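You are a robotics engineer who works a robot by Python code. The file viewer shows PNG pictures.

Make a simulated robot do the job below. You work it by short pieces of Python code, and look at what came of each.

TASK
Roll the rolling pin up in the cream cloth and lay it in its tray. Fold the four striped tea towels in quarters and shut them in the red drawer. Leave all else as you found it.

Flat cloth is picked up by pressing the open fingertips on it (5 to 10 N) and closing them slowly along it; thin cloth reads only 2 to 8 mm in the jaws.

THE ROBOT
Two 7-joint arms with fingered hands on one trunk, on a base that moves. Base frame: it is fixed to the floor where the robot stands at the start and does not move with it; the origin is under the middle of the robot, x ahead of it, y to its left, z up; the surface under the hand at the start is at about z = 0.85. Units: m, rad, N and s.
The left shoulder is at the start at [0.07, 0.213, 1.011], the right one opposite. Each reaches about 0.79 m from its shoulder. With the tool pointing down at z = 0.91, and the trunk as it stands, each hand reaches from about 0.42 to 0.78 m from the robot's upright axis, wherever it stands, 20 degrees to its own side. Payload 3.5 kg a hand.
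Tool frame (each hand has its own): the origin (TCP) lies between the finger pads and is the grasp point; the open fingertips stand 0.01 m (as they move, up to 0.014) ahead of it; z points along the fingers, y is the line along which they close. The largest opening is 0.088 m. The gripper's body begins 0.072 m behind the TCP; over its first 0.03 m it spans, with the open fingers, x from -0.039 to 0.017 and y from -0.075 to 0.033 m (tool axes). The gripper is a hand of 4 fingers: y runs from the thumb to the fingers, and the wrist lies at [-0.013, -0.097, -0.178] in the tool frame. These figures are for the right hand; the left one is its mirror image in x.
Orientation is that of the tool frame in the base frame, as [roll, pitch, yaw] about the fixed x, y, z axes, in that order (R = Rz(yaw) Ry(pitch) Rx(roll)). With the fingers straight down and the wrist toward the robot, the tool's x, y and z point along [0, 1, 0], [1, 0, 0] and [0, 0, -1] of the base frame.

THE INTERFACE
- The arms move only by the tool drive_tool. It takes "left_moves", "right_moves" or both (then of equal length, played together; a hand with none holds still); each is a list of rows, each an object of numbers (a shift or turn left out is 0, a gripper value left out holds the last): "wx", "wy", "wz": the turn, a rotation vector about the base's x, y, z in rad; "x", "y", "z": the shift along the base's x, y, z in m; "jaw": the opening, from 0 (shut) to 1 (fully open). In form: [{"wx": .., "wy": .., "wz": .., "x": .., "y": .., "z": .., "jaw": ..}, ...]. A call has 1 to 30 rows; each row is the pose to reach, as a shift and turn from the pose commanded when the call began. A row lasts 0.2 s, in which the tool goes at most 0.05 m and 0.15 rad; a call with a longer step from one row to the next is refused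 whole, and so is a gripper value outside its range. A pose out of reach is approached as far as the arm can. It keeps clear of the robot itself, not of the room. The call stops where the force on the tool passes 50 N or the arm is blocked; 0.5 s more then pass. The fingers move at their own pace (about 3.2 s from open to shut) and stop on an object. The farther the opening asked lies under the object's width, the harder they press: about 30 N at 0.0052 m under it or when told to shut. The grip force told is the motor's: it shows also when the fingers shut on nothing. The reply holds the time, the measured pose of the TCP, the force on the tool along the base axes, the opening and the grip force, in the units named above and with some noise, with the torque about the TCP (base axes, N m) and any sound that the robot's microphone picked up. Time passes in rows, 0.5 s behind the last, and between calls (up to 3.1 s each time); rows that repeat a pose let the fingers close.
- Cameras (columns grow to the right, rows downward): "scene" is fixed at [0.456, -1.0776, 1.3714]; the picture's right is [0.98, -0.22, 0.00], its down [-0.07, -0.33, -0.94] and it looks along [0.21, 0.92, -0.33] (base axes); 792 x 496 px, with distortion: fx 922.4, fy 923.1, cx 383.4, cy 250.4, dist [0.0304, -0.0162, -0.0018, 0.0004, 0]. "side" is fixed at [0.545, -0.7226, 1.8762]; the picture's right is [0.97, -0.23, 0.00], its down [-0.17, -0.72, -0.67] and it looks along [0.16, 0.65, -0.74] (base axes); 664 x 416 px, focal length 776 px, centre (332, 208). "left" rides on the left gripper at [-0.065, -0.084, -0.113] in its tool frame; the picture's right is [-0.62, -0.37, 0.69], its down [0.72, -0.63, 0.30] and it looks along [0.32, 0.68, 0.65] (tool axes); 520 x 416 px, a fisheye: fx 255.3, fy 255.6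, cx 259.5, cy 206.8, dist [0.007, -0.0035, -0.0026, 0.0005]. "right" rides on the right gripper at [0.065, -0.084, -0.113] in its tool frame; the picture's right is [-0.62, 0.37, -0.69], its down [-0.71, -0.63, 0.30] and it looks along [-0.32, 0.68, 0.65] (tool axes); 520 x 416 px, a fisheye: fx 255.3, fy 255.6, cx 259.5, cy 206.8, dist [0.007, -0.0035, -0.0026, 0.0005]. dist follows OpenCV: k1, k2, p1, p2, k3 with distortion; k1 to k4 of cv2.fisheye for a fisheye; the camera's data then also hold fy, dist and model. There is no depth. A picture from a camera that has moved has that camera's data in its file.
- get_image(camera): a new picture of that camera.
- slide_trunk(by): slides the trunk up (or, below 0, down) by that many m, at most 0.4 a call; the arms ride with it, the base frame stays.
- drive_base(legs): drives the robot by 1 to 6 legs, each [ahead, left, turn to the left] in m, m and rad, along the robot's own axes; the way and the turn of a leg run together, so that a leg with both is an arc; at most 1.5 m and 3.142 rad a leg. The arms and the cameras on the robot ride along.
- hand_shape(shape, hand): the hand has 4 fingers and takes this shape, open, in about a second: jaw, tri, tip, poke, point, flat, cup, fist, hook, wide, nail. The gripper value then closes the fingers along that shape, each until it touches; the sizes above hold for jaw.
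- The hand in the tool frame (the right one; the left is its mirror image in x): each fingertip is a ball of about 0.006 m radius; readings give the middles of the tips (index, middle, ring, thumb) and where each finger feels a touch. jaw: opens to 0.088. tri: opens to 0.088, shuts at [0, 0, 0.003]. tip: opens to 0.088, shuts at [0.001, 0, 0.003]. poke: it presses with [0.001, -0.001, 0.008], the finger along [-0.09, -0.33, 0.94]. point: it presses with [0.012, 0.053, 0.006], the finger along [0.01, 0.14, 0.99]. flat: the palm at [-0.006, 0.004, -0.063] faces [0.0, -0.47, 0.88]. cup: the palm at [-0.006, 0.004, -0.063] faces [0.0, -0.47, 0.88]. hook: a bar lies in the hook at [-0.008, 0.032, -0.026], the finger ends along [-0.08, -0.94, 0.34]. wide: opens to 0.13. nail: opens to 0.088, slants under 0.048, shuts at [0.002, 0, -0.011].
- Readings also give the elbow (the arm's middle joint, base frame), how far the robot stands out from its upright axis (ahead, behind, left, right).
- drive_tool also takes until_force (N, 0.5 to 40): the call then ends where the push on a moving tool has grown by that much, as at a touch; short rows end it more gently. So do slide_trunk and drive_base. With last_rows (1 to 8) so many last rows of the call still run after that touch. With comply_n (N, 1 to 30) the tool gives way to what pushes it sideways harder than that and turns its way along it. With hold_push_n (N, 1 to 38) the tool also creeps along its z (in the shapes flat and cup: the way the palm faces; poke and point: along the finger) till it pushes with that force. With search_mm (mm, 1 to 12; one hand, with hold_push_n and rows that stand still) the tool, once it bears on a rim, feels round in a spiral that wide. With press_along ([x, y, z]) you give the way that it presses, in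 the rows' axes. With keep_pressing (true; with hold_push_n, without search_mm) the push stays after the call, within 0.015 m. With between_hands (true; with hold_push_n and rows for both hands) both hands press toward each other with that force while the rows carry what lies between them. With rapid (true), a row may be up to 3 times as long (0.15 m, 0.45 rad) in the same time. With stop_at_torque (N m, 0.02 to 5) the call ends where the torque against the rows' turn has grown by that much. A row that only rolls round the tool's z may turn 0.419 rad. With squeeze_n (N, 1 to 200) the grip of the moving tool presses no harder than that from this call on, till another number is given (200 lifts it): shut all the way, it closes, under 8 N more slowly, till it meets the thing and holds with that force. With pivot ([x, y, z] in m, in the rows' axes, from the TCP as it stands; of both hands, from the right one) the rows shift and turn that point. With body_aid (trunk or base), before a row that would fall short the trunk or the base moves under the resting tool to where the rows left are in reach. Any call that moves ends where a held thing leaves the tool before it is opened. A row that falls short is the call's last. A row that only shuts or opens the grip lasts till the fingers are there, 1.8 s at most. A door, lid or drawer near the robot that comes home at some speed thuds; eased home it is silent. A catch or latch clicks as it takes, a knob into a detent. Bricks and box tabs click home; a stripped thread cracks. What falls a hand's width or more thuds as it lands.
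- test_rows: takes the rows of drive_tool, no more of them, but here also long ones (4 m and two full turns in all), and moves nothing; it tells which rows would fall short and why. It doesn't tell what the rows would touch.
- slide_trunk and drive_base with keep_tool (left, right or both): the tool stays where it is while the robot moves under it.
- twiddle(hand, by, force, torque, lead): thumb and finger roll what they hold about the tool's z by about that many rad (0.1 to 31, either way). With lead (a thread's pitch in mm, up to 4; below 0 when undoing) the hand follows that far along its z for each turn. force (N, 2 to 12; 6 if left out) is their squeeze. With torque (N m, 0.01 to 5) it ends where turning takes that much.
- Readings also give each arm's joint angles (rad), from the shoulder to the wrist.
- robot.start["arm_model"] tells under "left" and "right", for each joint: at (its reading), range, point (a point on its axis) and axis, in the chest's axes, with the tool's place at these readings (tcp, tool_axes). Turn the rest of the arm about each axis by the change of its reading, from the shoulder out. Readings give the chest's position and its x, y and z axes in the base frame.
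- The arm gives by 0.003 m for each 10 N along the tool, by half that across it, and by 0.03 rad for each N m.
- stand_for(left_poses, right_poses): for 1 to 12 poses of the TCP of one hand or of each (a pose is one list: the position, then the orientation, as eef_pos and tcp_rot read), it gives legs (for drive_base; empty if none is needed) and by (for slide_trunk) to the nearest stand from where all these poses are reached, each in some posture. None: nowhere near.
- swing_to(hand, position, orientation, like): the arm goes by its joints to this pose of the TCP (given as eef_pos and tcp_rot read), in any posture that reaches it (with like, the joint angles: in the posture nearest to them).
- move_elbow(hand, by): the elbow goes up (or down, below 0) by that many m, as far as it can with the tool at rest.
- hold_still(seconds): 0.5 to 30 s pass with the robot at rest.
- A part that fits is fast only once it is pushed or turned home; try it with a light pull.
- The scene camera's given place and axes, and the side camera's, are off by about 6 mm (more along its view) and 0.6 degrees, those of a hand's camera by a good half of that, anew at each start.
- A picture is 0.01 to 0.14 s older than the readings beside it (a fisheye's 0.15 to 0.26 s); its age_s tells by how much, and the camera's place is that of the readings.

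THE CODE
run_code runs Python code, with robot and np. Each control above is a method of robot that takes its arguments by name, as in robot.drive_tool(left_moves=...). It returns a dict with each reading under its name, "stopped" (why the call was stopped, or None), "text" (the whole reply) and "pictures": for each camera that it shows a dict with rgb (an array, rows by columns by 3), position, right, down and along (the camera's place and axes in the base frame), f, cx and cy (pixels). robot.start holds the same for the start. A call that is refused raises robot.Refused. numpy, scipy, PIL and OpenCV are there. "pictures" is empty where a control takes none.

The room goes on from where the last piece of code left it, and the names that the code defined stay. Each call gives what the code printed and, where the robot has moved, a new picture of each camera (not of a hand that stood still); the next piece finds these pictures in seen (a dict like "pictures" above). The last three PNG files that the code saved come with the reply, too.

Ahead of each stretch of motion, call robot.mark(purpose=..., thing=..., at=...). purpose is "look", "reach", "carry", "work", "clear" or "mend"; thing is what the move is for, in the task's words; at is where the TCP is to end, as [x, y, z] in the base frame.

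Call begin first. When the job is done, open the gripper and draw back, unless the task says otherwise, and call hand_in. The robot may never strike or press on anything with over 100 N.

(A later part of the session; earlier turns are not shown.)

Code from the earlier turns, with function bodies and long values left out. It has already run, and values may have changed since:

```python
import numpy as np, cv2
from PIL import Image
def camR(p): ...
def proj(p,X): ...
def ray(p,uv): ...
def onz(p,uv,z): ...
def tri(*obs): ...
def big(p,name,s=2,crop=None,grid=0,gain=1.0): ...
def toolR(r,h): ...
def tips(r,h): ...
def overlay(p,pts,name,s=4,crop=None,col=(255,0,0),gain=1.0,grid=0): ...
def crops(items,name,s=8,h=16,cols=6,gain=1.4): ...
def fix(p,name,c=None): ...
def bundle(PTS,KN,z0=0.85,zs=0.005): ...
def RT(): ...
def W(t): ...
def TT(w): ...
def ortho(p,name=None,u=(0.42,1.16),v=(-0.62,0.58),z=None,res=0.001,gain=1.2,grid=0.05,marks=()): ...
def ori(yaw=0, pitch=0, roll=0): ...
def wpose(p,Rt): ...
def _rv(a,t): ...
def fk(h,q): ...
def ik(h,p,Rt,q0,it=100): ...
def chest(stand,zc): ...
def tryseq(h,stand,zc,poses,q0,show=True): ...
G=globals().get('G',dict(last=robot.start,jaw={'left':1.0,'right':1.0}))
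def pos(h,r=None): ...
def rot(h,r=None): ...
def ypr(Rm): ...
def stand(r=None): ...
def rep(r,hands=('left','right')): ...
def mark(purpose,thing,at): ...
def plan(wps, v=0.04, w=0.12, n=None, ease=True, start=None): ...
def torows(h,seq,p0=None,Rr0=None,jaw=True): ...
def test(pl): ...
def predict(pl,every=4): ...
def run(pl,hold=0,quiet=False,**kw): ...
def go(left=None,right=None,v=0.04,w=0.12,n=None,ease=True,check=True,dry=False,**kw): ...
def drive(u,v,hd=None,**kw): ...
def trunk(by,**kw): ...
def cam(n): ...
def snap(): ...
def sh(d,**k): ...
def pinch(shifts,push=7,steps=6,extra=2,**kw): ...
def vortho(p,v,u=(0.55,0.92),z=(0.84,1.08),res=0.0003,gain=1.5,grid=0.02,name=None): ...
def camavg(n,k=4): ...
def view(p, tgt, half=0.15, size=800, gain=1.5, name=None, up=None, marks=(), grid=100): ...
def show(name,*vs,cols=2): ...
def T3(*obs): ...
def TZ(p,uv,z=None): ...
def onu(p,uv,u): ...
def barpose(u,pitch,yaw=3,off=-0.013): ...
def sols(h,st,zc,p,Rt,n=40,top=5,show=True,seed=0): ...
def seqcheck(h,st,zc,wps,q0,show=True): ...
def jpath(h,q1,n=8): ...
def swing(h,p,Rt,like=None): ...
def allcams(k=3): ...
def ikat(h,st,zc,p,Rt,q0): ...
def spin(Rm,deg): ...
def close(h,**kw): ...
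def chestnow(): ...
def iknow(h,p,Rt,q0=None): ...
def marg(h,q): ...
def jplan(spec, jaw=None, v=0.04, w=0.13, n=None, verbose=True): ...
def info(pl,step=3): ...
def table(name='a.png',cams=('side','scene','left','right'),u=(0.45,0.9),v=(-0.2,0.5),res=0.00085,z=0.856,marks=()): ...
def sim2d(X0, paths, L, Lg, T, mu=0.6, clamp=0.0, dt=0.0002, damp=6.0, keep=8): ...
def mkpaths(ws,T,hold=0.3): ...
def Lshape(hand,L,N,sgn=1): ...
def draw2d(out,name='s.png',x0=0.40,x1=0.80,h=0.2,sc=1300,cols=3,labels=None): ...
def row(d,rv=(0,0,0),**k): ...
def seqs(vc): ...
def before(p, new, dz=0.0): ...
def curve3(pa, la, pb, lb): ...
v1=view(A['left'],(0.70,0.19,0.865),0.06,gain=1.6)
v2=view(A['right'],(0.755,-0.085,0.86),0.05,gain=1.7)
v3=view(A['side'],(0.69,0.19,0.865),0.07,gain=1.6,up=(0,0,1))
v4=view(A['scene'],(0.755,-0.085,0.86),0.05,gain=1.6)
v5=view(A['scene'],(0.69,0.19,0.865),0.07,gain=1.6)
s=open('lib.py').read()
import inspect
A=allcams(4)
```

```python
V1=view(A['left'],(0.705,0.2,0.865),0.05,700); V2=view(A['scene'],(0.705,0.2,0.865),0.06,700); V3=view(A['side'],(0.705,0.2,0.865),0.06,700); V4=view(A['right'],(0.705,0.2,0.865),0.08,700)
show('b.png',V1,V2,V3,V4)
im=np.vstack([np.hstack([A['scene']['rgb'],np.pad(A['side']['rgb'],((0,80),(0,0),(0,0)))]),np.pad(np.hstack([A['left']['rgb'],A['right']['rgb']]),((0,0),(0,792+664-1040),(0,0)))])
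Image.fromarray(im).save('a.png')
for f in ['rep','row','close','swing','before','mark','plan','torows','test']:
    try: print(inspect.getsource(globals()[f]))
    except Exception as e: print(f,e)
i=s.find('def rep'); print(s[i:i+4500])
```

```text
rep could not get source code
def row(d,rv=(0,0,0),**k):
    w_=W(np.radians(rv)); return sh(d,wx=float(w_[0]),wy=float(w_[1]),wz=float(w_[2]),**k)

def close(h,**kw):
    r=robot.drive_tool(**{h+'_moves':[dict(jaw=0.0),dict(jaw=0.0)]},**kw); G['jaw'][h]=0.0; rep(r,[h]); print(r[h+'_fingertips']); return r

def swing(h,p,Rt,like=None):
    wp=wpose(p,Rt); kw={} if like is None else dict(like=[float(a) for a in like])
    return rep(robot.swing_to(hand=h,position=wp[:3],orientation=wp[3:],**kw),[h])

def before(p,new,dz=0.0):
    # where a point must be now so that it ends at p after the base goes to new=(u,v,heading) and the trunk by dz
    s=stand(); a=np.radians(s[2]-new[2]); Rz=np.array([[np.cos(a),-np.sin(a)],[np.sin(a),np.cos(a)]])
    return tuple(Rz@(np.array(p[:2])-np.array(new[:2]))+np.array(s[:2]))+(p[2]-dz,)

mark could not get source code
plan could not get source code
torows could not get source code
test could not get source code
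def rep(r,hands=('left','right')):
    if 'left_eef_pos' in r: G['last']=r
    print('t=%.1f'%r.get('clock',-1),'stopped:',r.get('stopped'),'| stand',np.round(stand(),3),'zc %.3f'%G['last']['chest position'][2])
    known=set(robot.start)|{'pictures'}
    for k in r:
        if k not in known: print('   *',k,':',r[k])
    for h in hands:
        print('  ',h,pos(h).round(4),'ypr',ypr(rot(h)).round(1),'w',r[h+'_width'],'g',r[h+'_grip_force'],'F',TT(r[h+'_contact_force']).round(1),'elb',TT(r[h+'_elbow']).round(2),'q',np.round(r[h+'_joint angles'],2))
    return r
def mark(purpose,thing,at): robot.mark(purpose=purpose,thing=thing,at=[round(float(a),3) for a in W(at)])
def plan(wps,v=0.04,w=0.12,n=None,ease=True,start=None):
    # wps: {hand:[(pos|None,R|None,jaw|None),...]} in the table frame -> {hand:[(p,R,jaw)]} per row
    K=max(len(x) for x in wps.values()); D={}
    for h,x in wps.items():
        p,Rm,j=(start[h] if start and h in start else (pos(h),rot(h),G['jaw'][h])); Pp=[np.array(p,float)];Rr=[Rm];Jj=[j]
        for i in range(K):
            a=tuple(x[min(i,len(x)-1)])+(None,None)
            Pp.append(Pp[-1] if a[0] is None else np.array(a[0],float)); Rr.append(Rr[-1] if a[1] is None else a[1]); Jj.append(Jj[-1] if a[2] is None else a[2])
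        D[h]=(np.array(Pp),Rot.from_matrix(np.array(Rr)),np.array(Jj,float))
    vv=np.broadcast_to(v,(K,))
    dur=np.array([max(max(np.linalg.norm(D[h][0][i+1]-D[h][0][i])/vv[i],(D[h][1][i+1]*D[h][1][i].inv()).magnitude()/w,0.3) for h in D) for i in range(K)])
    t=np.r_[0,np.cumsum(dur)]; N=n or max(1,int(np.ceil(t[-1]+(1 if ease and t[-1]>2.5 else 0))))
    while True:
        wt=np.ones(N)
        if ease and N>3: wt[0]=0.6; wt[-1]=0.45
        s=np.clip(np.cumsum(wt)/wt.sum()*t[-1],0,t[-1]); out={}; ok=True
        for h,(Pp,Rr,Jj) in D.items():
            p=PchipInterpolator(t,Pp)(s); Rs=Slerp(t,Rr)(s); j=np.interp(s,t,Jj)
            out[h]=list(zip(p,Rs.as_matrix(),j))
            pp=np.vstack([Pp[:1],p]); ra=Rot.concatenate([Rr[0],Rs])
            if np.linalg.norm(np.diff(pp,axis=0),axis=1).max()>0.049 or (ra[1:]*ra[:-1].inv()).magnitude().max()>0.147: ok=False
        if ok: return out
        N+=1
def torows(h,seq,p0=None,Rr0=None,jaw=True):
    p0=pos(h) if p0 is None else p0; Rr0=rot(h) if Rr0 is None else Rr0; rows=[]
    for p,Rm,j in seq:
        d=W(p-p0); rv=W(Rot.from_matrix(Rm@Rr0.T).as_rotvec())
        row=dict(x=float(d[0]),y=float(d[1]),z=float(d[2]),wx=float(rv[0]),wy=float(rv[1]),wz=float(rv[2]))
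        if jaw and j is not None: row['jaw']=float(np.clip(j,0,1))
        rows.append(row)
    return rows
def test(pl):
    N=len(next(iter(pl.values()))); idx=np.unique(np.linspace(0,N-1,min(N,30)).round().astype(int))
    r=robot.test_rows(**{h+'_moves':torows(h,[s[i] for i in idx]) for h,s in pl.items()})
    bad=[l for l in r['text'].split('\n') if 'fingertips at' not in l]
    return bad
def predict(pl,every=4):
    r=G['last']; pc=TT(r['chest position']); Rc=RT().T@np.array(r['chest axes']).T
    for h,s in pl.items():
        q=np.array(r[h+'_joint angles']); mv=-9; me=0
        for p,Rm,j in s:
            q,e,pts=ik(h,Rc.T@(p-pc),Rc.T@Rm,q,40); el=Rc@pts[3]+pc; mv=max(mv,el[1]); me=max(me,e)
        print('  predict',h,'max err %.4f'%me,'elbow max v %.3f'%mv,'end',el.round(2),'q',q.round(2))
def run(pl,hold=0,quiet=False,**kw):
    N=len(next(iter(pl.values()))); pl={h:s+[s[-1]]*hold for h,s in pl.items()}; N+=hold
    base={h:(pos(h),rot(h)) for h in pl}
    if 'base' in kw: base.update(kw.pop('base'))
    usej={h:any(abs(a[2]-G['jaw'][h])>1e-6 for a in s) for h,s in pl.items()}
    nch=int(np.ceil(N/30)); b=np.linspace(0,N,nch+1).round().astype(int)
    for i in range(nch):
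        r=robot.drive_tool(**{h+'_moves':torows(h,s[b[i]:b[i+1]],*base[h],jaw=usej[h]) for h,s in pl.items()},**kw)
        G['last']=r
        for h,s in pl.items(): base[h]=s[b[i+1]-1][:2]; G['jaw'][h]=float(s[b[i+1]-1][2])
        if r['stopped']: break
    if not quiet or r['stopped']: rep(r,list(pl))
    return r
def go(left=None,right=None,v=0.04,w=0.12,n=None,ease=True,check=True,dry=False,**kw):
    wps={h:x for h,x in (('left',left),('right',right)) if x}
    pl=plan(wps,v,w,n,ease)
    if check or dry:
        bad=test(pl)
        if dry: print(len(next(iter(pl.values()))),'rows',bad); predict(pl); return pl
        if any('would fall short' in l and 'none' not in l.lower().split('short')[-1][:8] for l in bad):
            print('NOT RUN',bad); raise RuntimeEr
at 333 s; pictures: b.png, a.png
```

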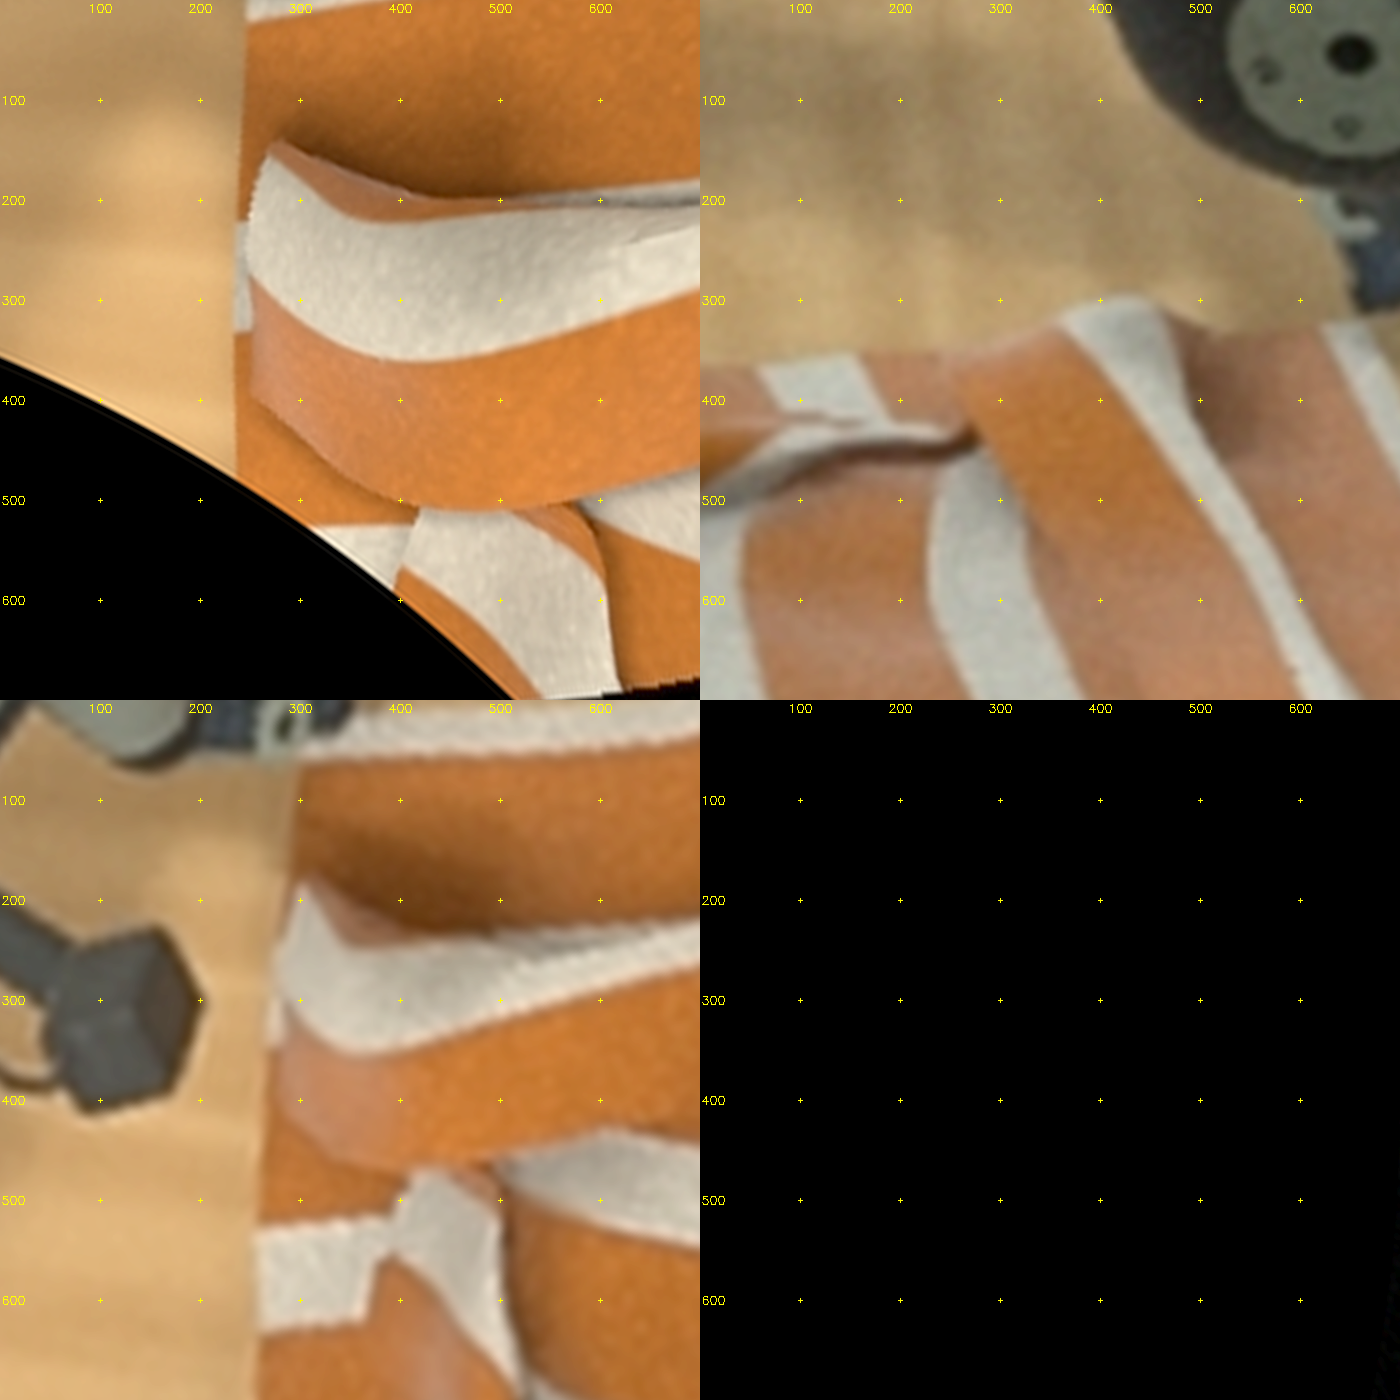

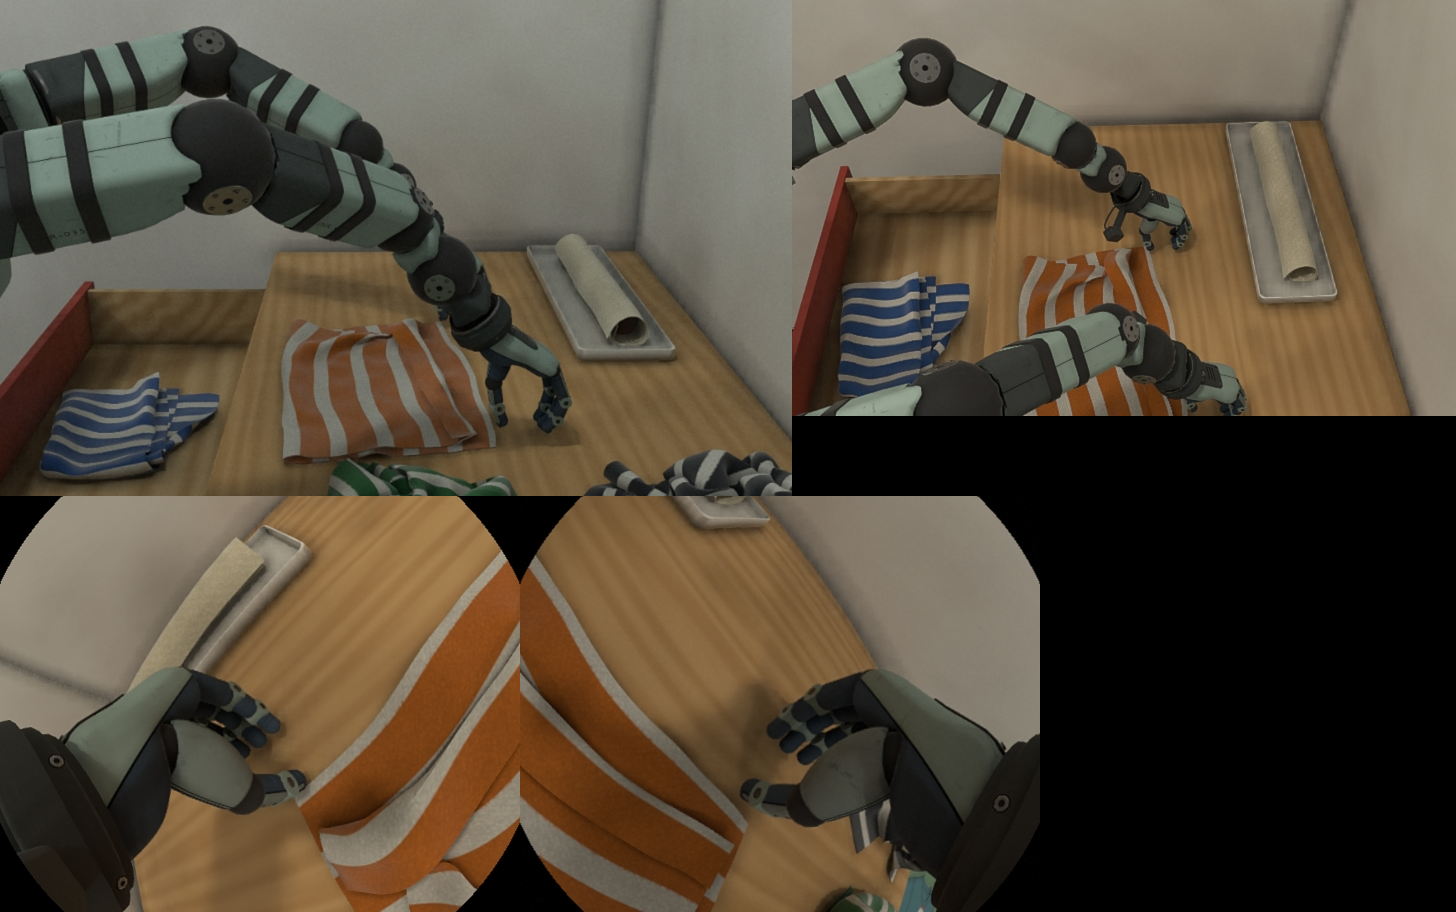

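```python
print('corner',T3((V1,(252,395)),(V3,(283,405)),(V2,(243,352))))
print('wo',T3((V1,(252,278)),(V3,(280,300)),(V2,(365,322))))
print('tip',T3((V1,(272,143)),(V3,(303,180))))
print('wo2',T3((V1,(268,155)),(V3,(300,190))))
print('pleat white start',T3((V1,(420,508)),(V3,(413,472))))
print('pleat w/o',T3((V1,(395,570)),(V3,(378,560))))
hemL=[(252,395),(280,420),(320,460),(370,492),(420,508),(470,511),(530,507),(590,497),(650,480),(699,467)]
hemS=[(283,405),(300,432),(340,456),(400,468),(450,468),(500,458),(560,440),(610,430),(699,445)]
hemC=[(243,352),(262,395),(285,440),(310,480),(330,540),(370,600),(420,690)]
print(curve3(V1,hemL,V3,hemS))
```

```text
corner (array([0.6919, 0.221 , 0.8548]), [0.0028, 0.002, 0.0047])
wo (array([0.7111, 0.2197, 0.8615]), [0.0023, 0.0004, 0.0027])
tip (array([0.7327, 0.2144, 0.8684]), [0.0004, 0.0004])
wo2 (array([0.731 , 0.2153, 0.8677]), [0.0004, 0.0004])
pleat white start (array([0.6849, 0.1875, 0.8589]), [0.0017, 0.0017])
pleat w/o (array([0.6711, 0.1936, 0.8536]), [0.001, 0.001])
(252, 395) [321. 444.] [0.6885 0.2466 0.8093] [0.0, 0.0]
(280, 420) [326. 448.] [0.688  0.227  0.8322] [0.0, 0.0]
(320, 460) [324. 447.] [0.6879 0.2039 0.862 ] [0.0, 0.0]
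(370, 492) [346. 457.] [0.6867 0.1918 0.8709] [0.0, 0.0]
(420, 508) [375. 463.] [0.6866 0.1836 0.8733] [0.0, 0.0]
(470, 511) [412. 468.] [0.6869 0.1778 0.8703] [0.0, 0.0]
(530, 507) [457. 467.] [0.6885 0.1708 0.8674] [0.0, 0.0]
(590, 497) [496. 459.] [0.691  0.1637 0.8664] [0.0001, 0.0001]
(650, 480) [539. 446.] [0.6943 0.157  0.8642] [0.0, 0.0]
(699, 467) [574. 437.] [0.6968 0.1516 0.8623] [0.0, 0.0]
None
at 333 s; pictures: none, as the robot has not moved
```

```python
table(u=(0.52,0.84),v=(-0.16,0.27),res=0.0006,z=0.858)
```

```text
at 333 s; pictures: a.png
```

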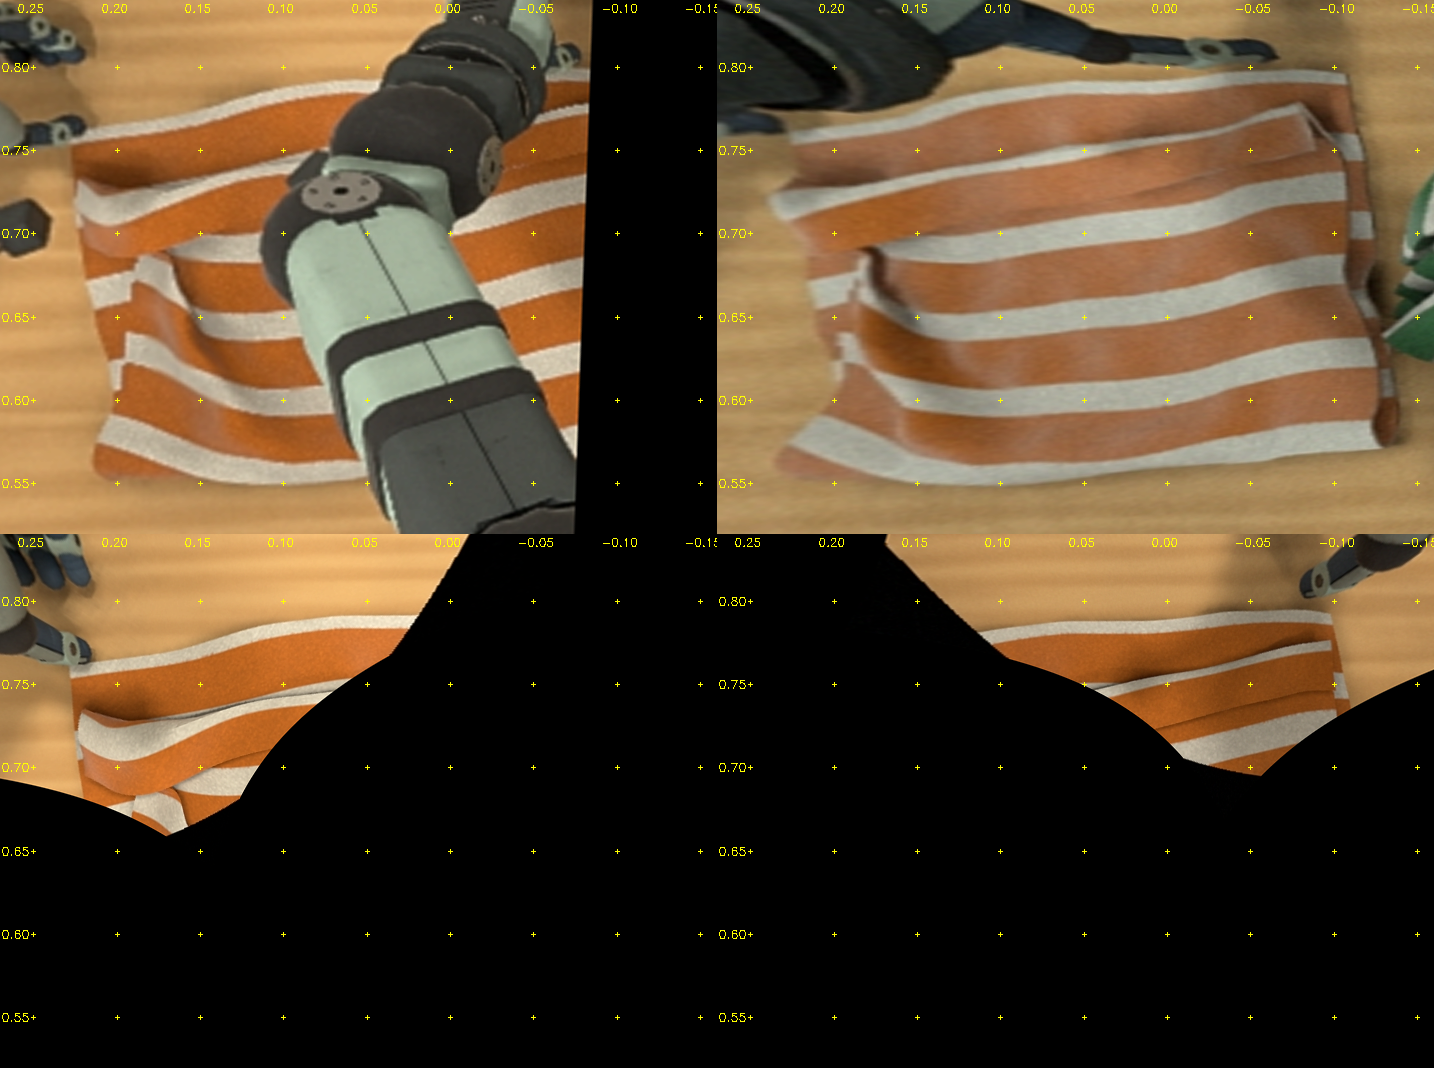

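```python
r=G['last']; print(r['left_fingertips'],r['right_fingertips'])
def fw(yaw): a=np.radians(yaw); return np.array([np.cos(a),np.sin(a),0]),np.array([-np.sin(a),np.cos(a),0])
f,l=fw(13)
eL=np.array([0.7045,0.124,0]); eR=np.array([0.742,-0.068,0])
pL=eL-f*(0.013+0.004)-l*0.009; pR=eR-f*(0.013+0.004)+l*0.009
pL[2]=0.8695; pR[2]=0.867
print(pL,pR)
Rr=ori(13,1.5,0)
mark('mend','orange tea towel: turned-back hem',pL)
go(left=[((0.765,0.19,0.897),None,0.28),((pL[0]+0.01,pL[1]+0.012,0.893),Rr,0.15),(pL,Rr,0.15)],right=[((0.80,-0.072,0.895),None,0.28),((pR[0]+0.008,pR[1],0.89),Rr,0.15),(pR,Rr,0.15)],v=0.025)
r=G['last']; print(TT(tips(r,'left')).round(4),TT(tips(r,'right')).round(4))
A=allcams(3)
show('b.png',view(A['left'],(0.71,0.125,0.86),0.06,700),view(A['right'],(0.745,-0.065,0.86),0.06,700),view(A['scene'],(0.72,0.03,0.86),0.1,700),view(A['side'],(0.70,0.08,0.86),0.14,700))
```

```text
[[-0.0047, 0.0202, 0.0044], [0.0093, 0.0215, 0.0047], [0.0232, 0.0216, 0.0], [-0.0002, -0.0212, 0.0032]] [[0.0053, 0.0214, 0.0036], [-0.009, 0.0202, 0.0039], [-0.0224, 0.0208, -0.0003], [-0.0008, -0.0208, 0.0034]]
[0.68996027 0.1114065  0.8695    ] [ 0.72341115 -0.06305484  0.867     ]
t=335.9 stopped: None | stand [ 0.15  -0.106  7.99 ] zc 1.153
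   * left joints allow a turn about the tool's z of : [2.618, -1.047]
   * right joints allow a turn about the tool's z of : [0.873, -2.094]
   left [0.6898 0.1116 0.8702] ypr [12.7  1.2  0.3] w 0.0129 g 0.1 F [-0.4 -0.4  0.2] elb [0.44 0.24 1.25] q [ 1.97  0.38  0.78  1.76  0.78  0.4  -0.18]
   right [ 0.7245 -0.0631  0.8674] ypr [13.   1.8  0.2] w 0.0125 g 0.1 F [-0.8  1.  -0.4] elb [ 0.53 -0.28  1.24] q [ 1.94  0.09  0.8   1.59  0.72  0.32 -0.16]
[[0.7043 0.1096 0.8663]
 [0.7008 0.123  0.8663]
 [0.6967 0.1368 0.8701]
 [0.6773 0.108  0.8675]] [[ 0.735  -0.0558  0.8646]
 [ 0.7381 -0.0691  0.8646]
 [ 0.7422 -0.0823  0.8679]
 [ 0.7114 -0.0663  0.865 ]]
at 336 s; pictures: scene, right, left, side, b.png
```

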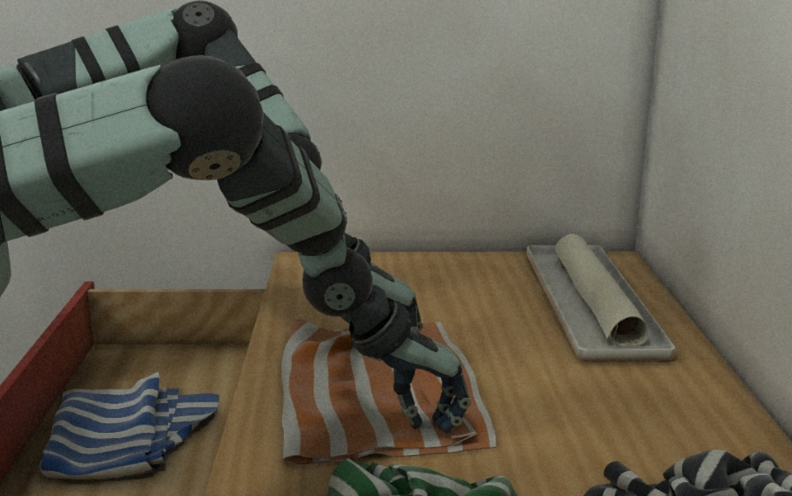

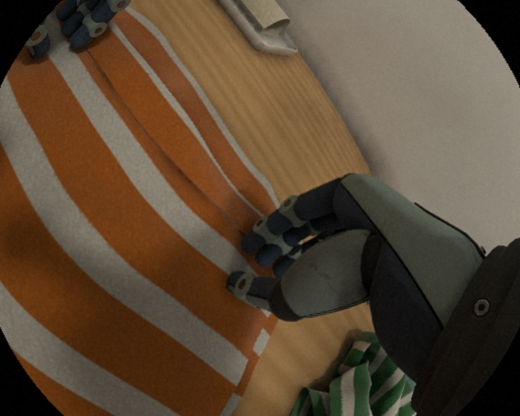

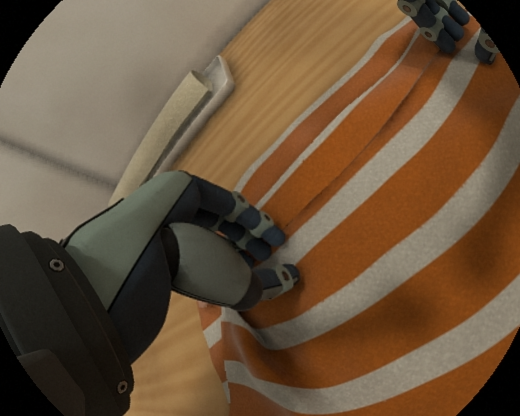

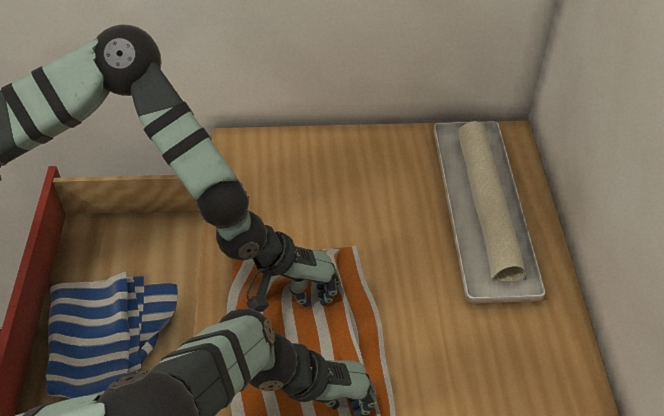

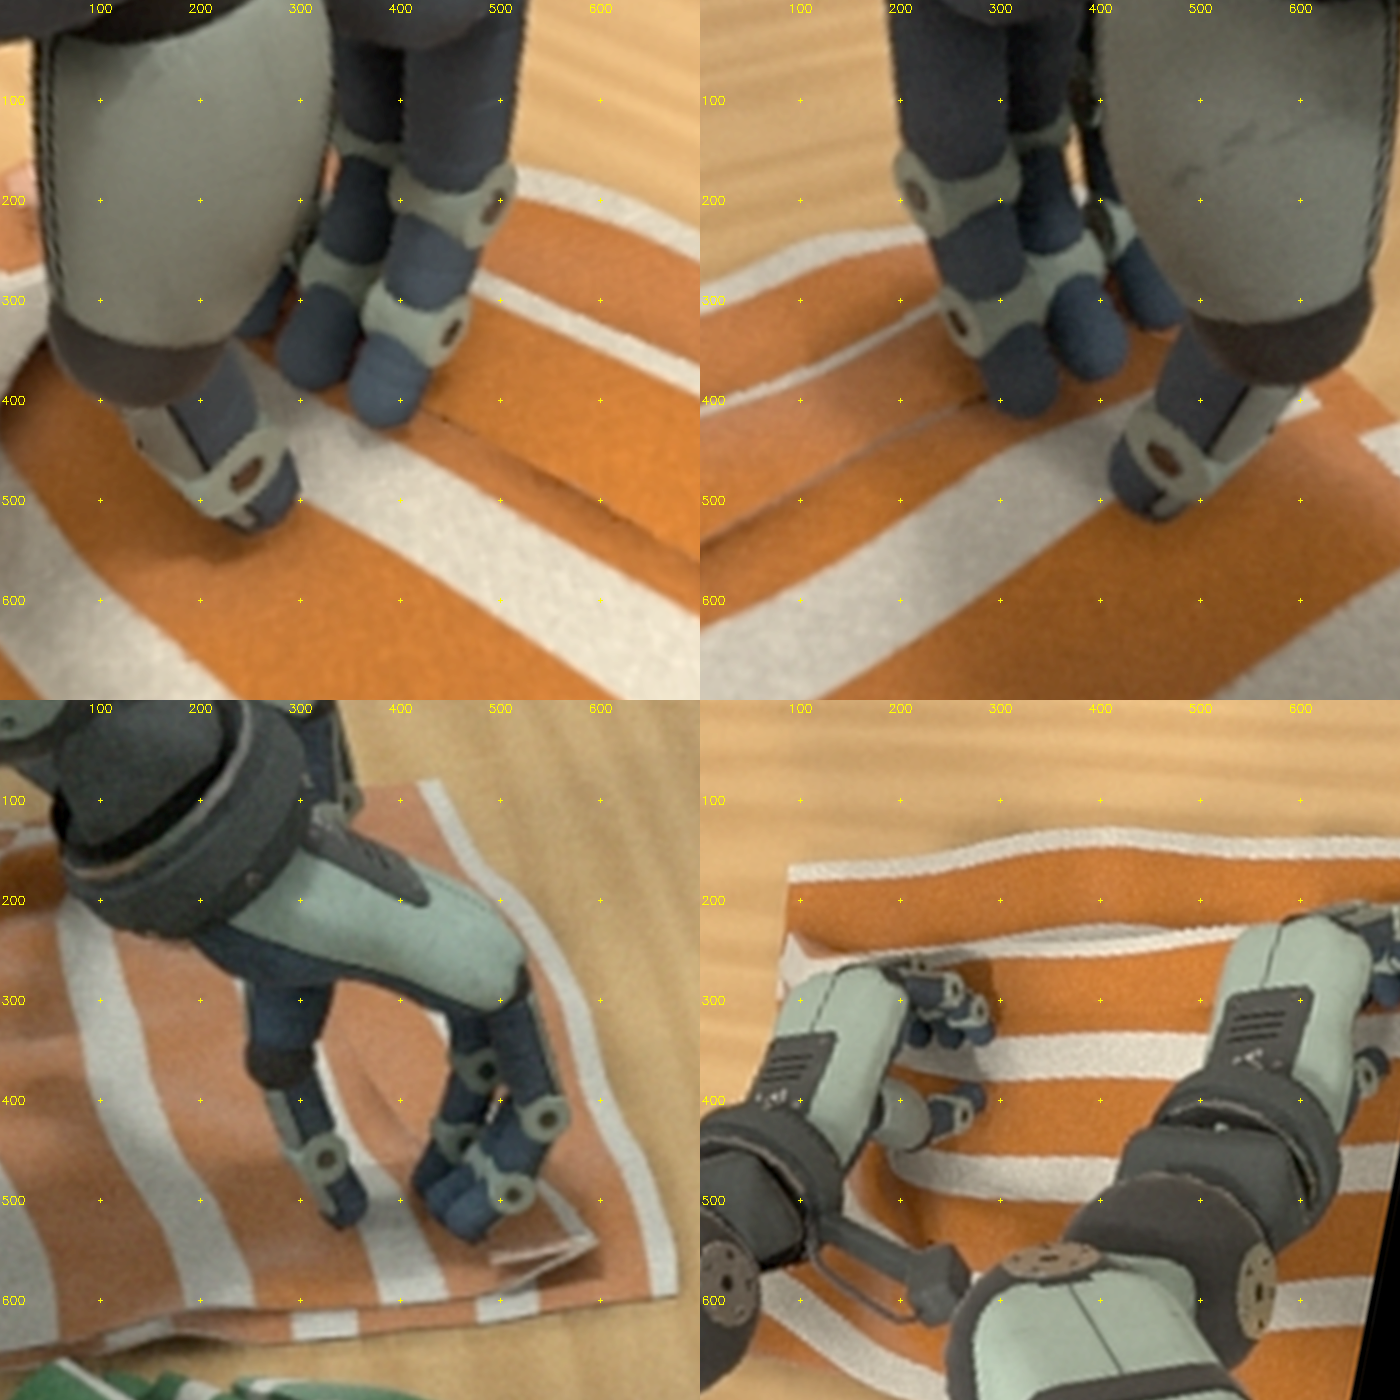

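```python
mark('mend','orange tea towel: turned-back hem',pos('left')+f*0.037)
j0,j1=0.15,0.62; N=9
rows=[sh([0,0,-0.003]),sh([0,0,-0.0045]),sh([0,0,-0.0045])]+[sh(f*0.044*(j1-j0)*(i+1)/N+np.array([0,0,-0.0045]),jaw=j0+(j1-j0)*(i+1)/N) for i in range(N)]
r=robot.drive_tool(left_moves=rows,right_moves=rows,hold_push_n=3.5); rep(r); G['jaw']={'left':j1,'right':j1}
print(r['text'][-900:])
A=allcams(3)
show('b.png',view(A['left'],(0.73,0.125,0.86),0.08,700),view(A['right'],(0.765,-0.065,0.86),0.08,700),view(A['scene'],(0.74,0.03,0.86),0.1,700),view(A['side'],(0.70,0.08,0.86),0.14,700))
```

```text
t=338.8 stopped: None | stand [ 0.15  -0.106  7.99 ] zc 1.153
   * left joints allow a turn about the tool's z of : [2.269, -1.047]
   * right joints allow a turn about the tool's z of : [0.873, -1.745]
   left [0.7095 0.116  0.8654] ypr [12.6  1.2  0.3] w 0.0581 g 1.3 F [-1.  -0.8  2.5] elb [0.45 0.23 1.24] q [ 1.94  0.35  0.77  1.66  0.74  0.36 -0.23]
   right [ 0.744  -0.0574  0.8633] ypr [13.   1.9  0.3] w 0.0548 g 0.0 F [-1.6  1.   3.6] elb [ 0.53 -0.27  1.23] q [ 1.91  0.06  0.78  1.48  0.68  0.26 -0.21]
1.655, 0.738, 0.36, -0.234]
left_elbow: [0.484, 0.1349, 1.237]
right_eef_pos: [0.7173, -0.2058, 0.8633]
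right_tcp_rot: [3.108, -0.005, 1.595]
right_contact_force: [-1.4, 1.3, 3.6]
right_ft_torque: [-0.11, -0.05, -0.06]
right_width: 0.0548
right_grip_force: 0.0
right_shape: jaw
right_fingertips: [[0.0052, 0.033, 0.0036], [-0.0083, 0.0316, 0.0031], [-0.0242, 0.033, -0.0001], [0.0004, -0.0361, 0.0026]]
right_joint angles: [1.906, 0.061, 0.784, 1.475, 0.682, 0.265, -0.213]
right_elbow: [0.4669, -0.371, 1.2309]
left joints allow a turn about the tool's z of: [2.269, -1.047]
right joints allow a turn about the tool's z of: [0.873, -1.745]
trunk travel left (down, up): [-0.716, 0.124]
robot x, y, heading: [0.126, -0.1342, -0.063]
stands out: [0.65, 0.26, 0.37, 0.28]
chest position: [0.1275, -0.1385, 1.1533]
chest axes: [[0.9981, -0.061, -0.0028], [0.061, 0.9981, -0.0004], [0.0028, 0.0003, 1.0]]
at 339 s; pictures: scene, right, left, side, b.png
```

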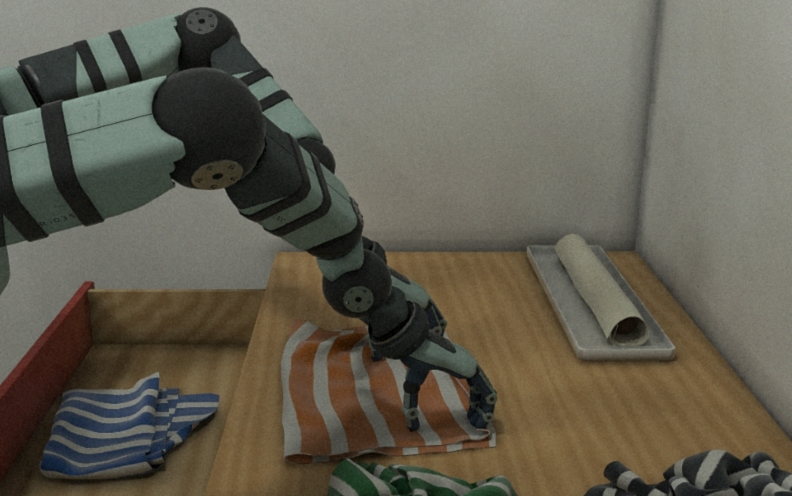

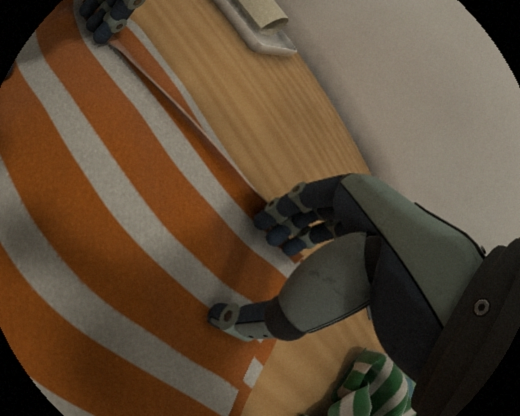

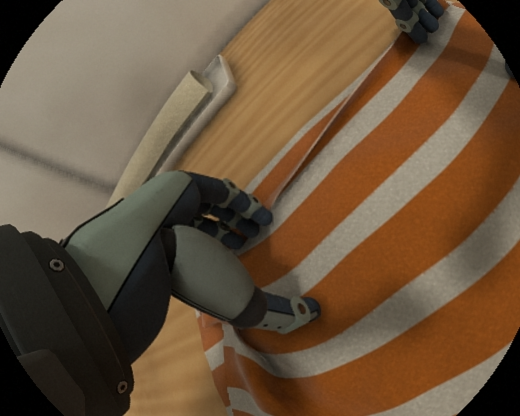

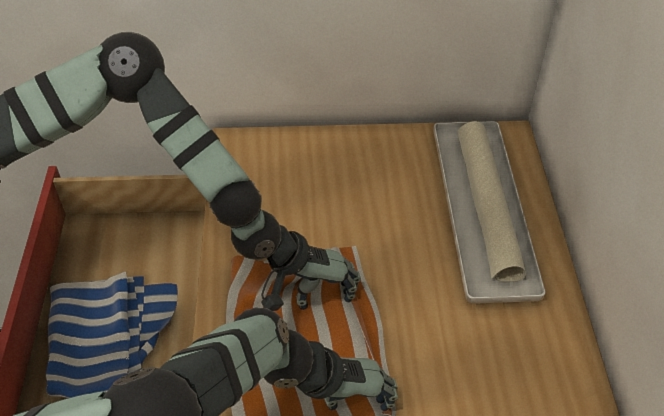

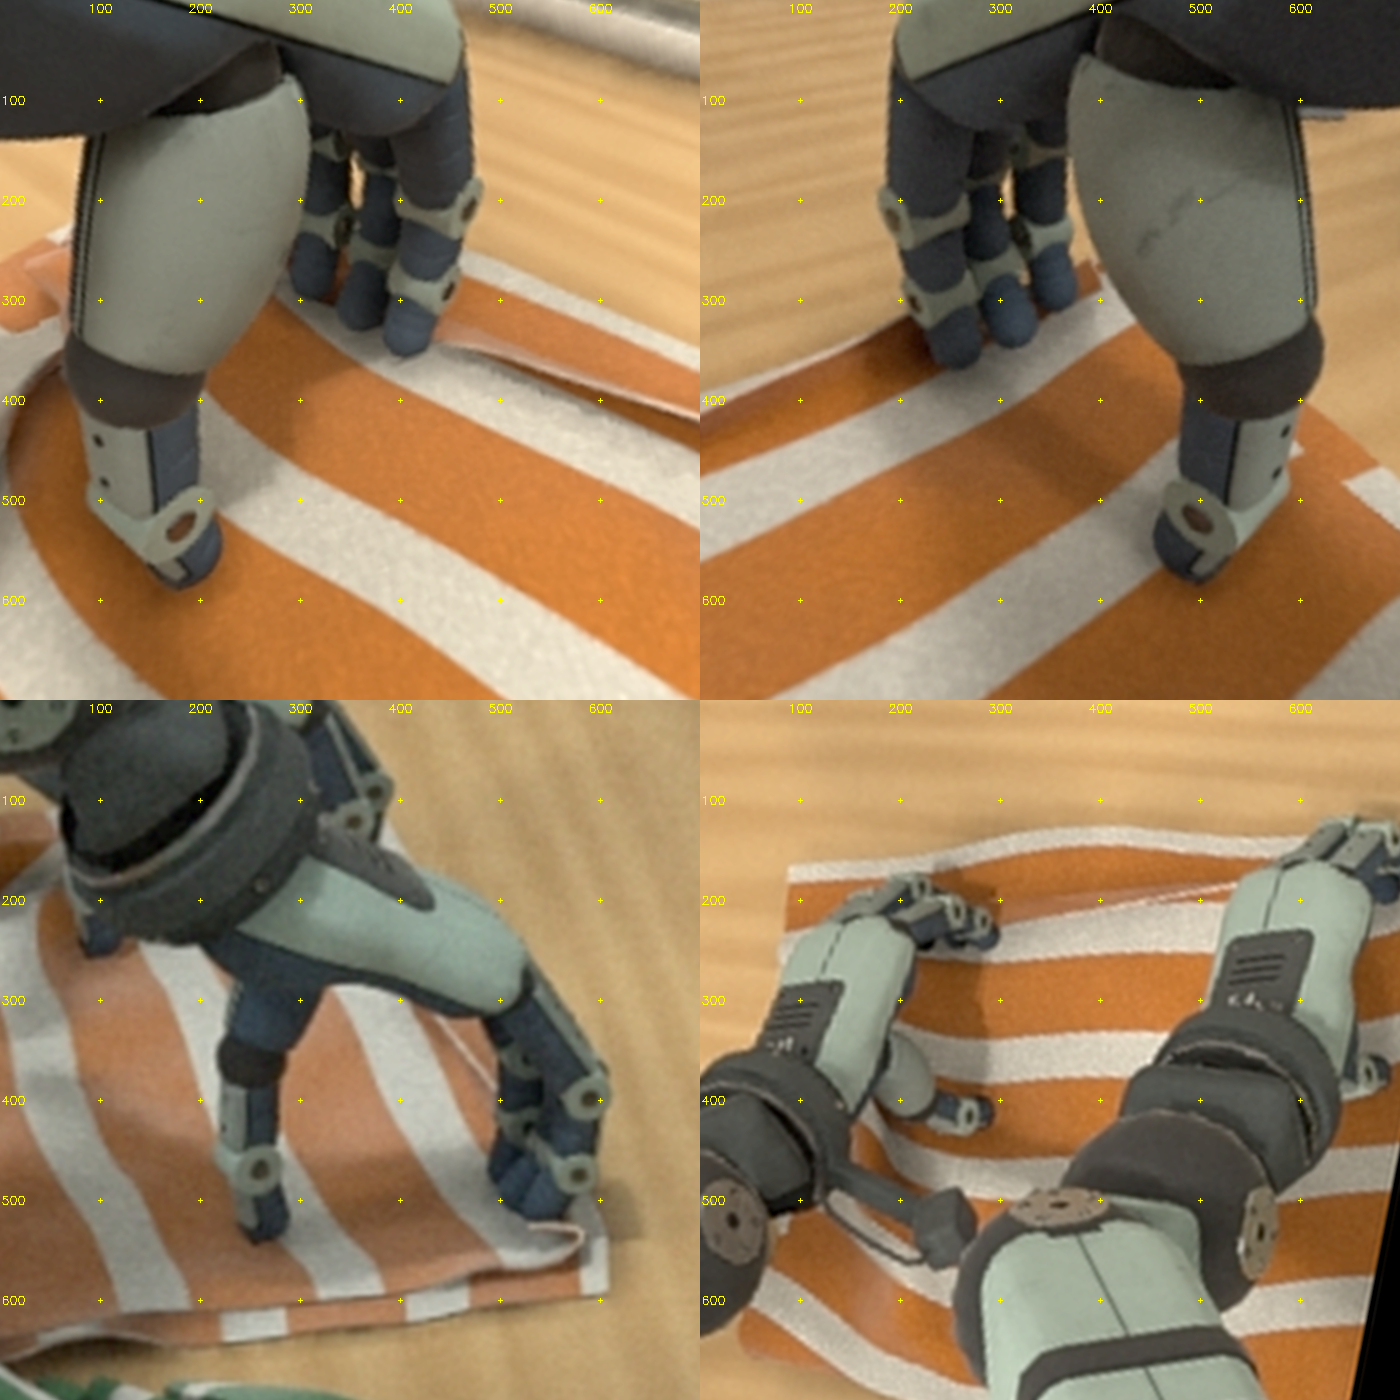

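```python
mark('mend','orange tea towel: turned-back hem',pos('left')+f*0.017)
j0,j1=0.62,1.0; N=7
rows=[sh(f*0.044*(j1-j0)*(i+1)/N,jaw=j0+(j1-j0)*(i+1)/N) for i in range(N)]
r=robot.drive_tool(left_moves=rows,right_moves=rows,hold_push_n=3.0); rep(r); G['jaw']={'left':j1,'right':j1}
A=allcams(3)
show('b.png',view(A['left'],(0.75,0.125,0.86),0.09,700),view(A['right'],(0.775,-0.045,0.86),0.09,700),view(A['scene'],(0.74,0.03,0.86),0.1,700),view(A['side'],(0.70,0.08,0.86),0.16,700))
```

```text
t=340.9 stopped: None | stand [ 0.15  -0.106  7.99 ] zc 1.153
   * right_touch : [None, [-0.0072, 0.0521, 0.0099], None, None]
   * left joints allow a turn about the tool's z of : [1.92, -1.047]
   * right joints allow a turn about the tool's z of : [0.873, -1.571]
   left [0.7266 0.1206 0.8644] ypr [12.6  1.3  0.3] w 0.0865 g 0.1 F [-0.5 -0.9  1.3] elb [0.45 0.23 1.23] q [ 1.92  0.33  0.76  1.57  0.71  0.32 -0.27]
   right [ 0.7605 -0.0543  0.8606] ypr [12.9  1.7  0.2] w 0.0792 g 0.1 F [-1.3  1.   1.2] elb [ 0.53 -0.26  1.22] q [ 1.88  0.04  0.77  1.38  0.66  0.22 -0.25]
at 346 s; pictures: scene, right, left, side, b.png
```

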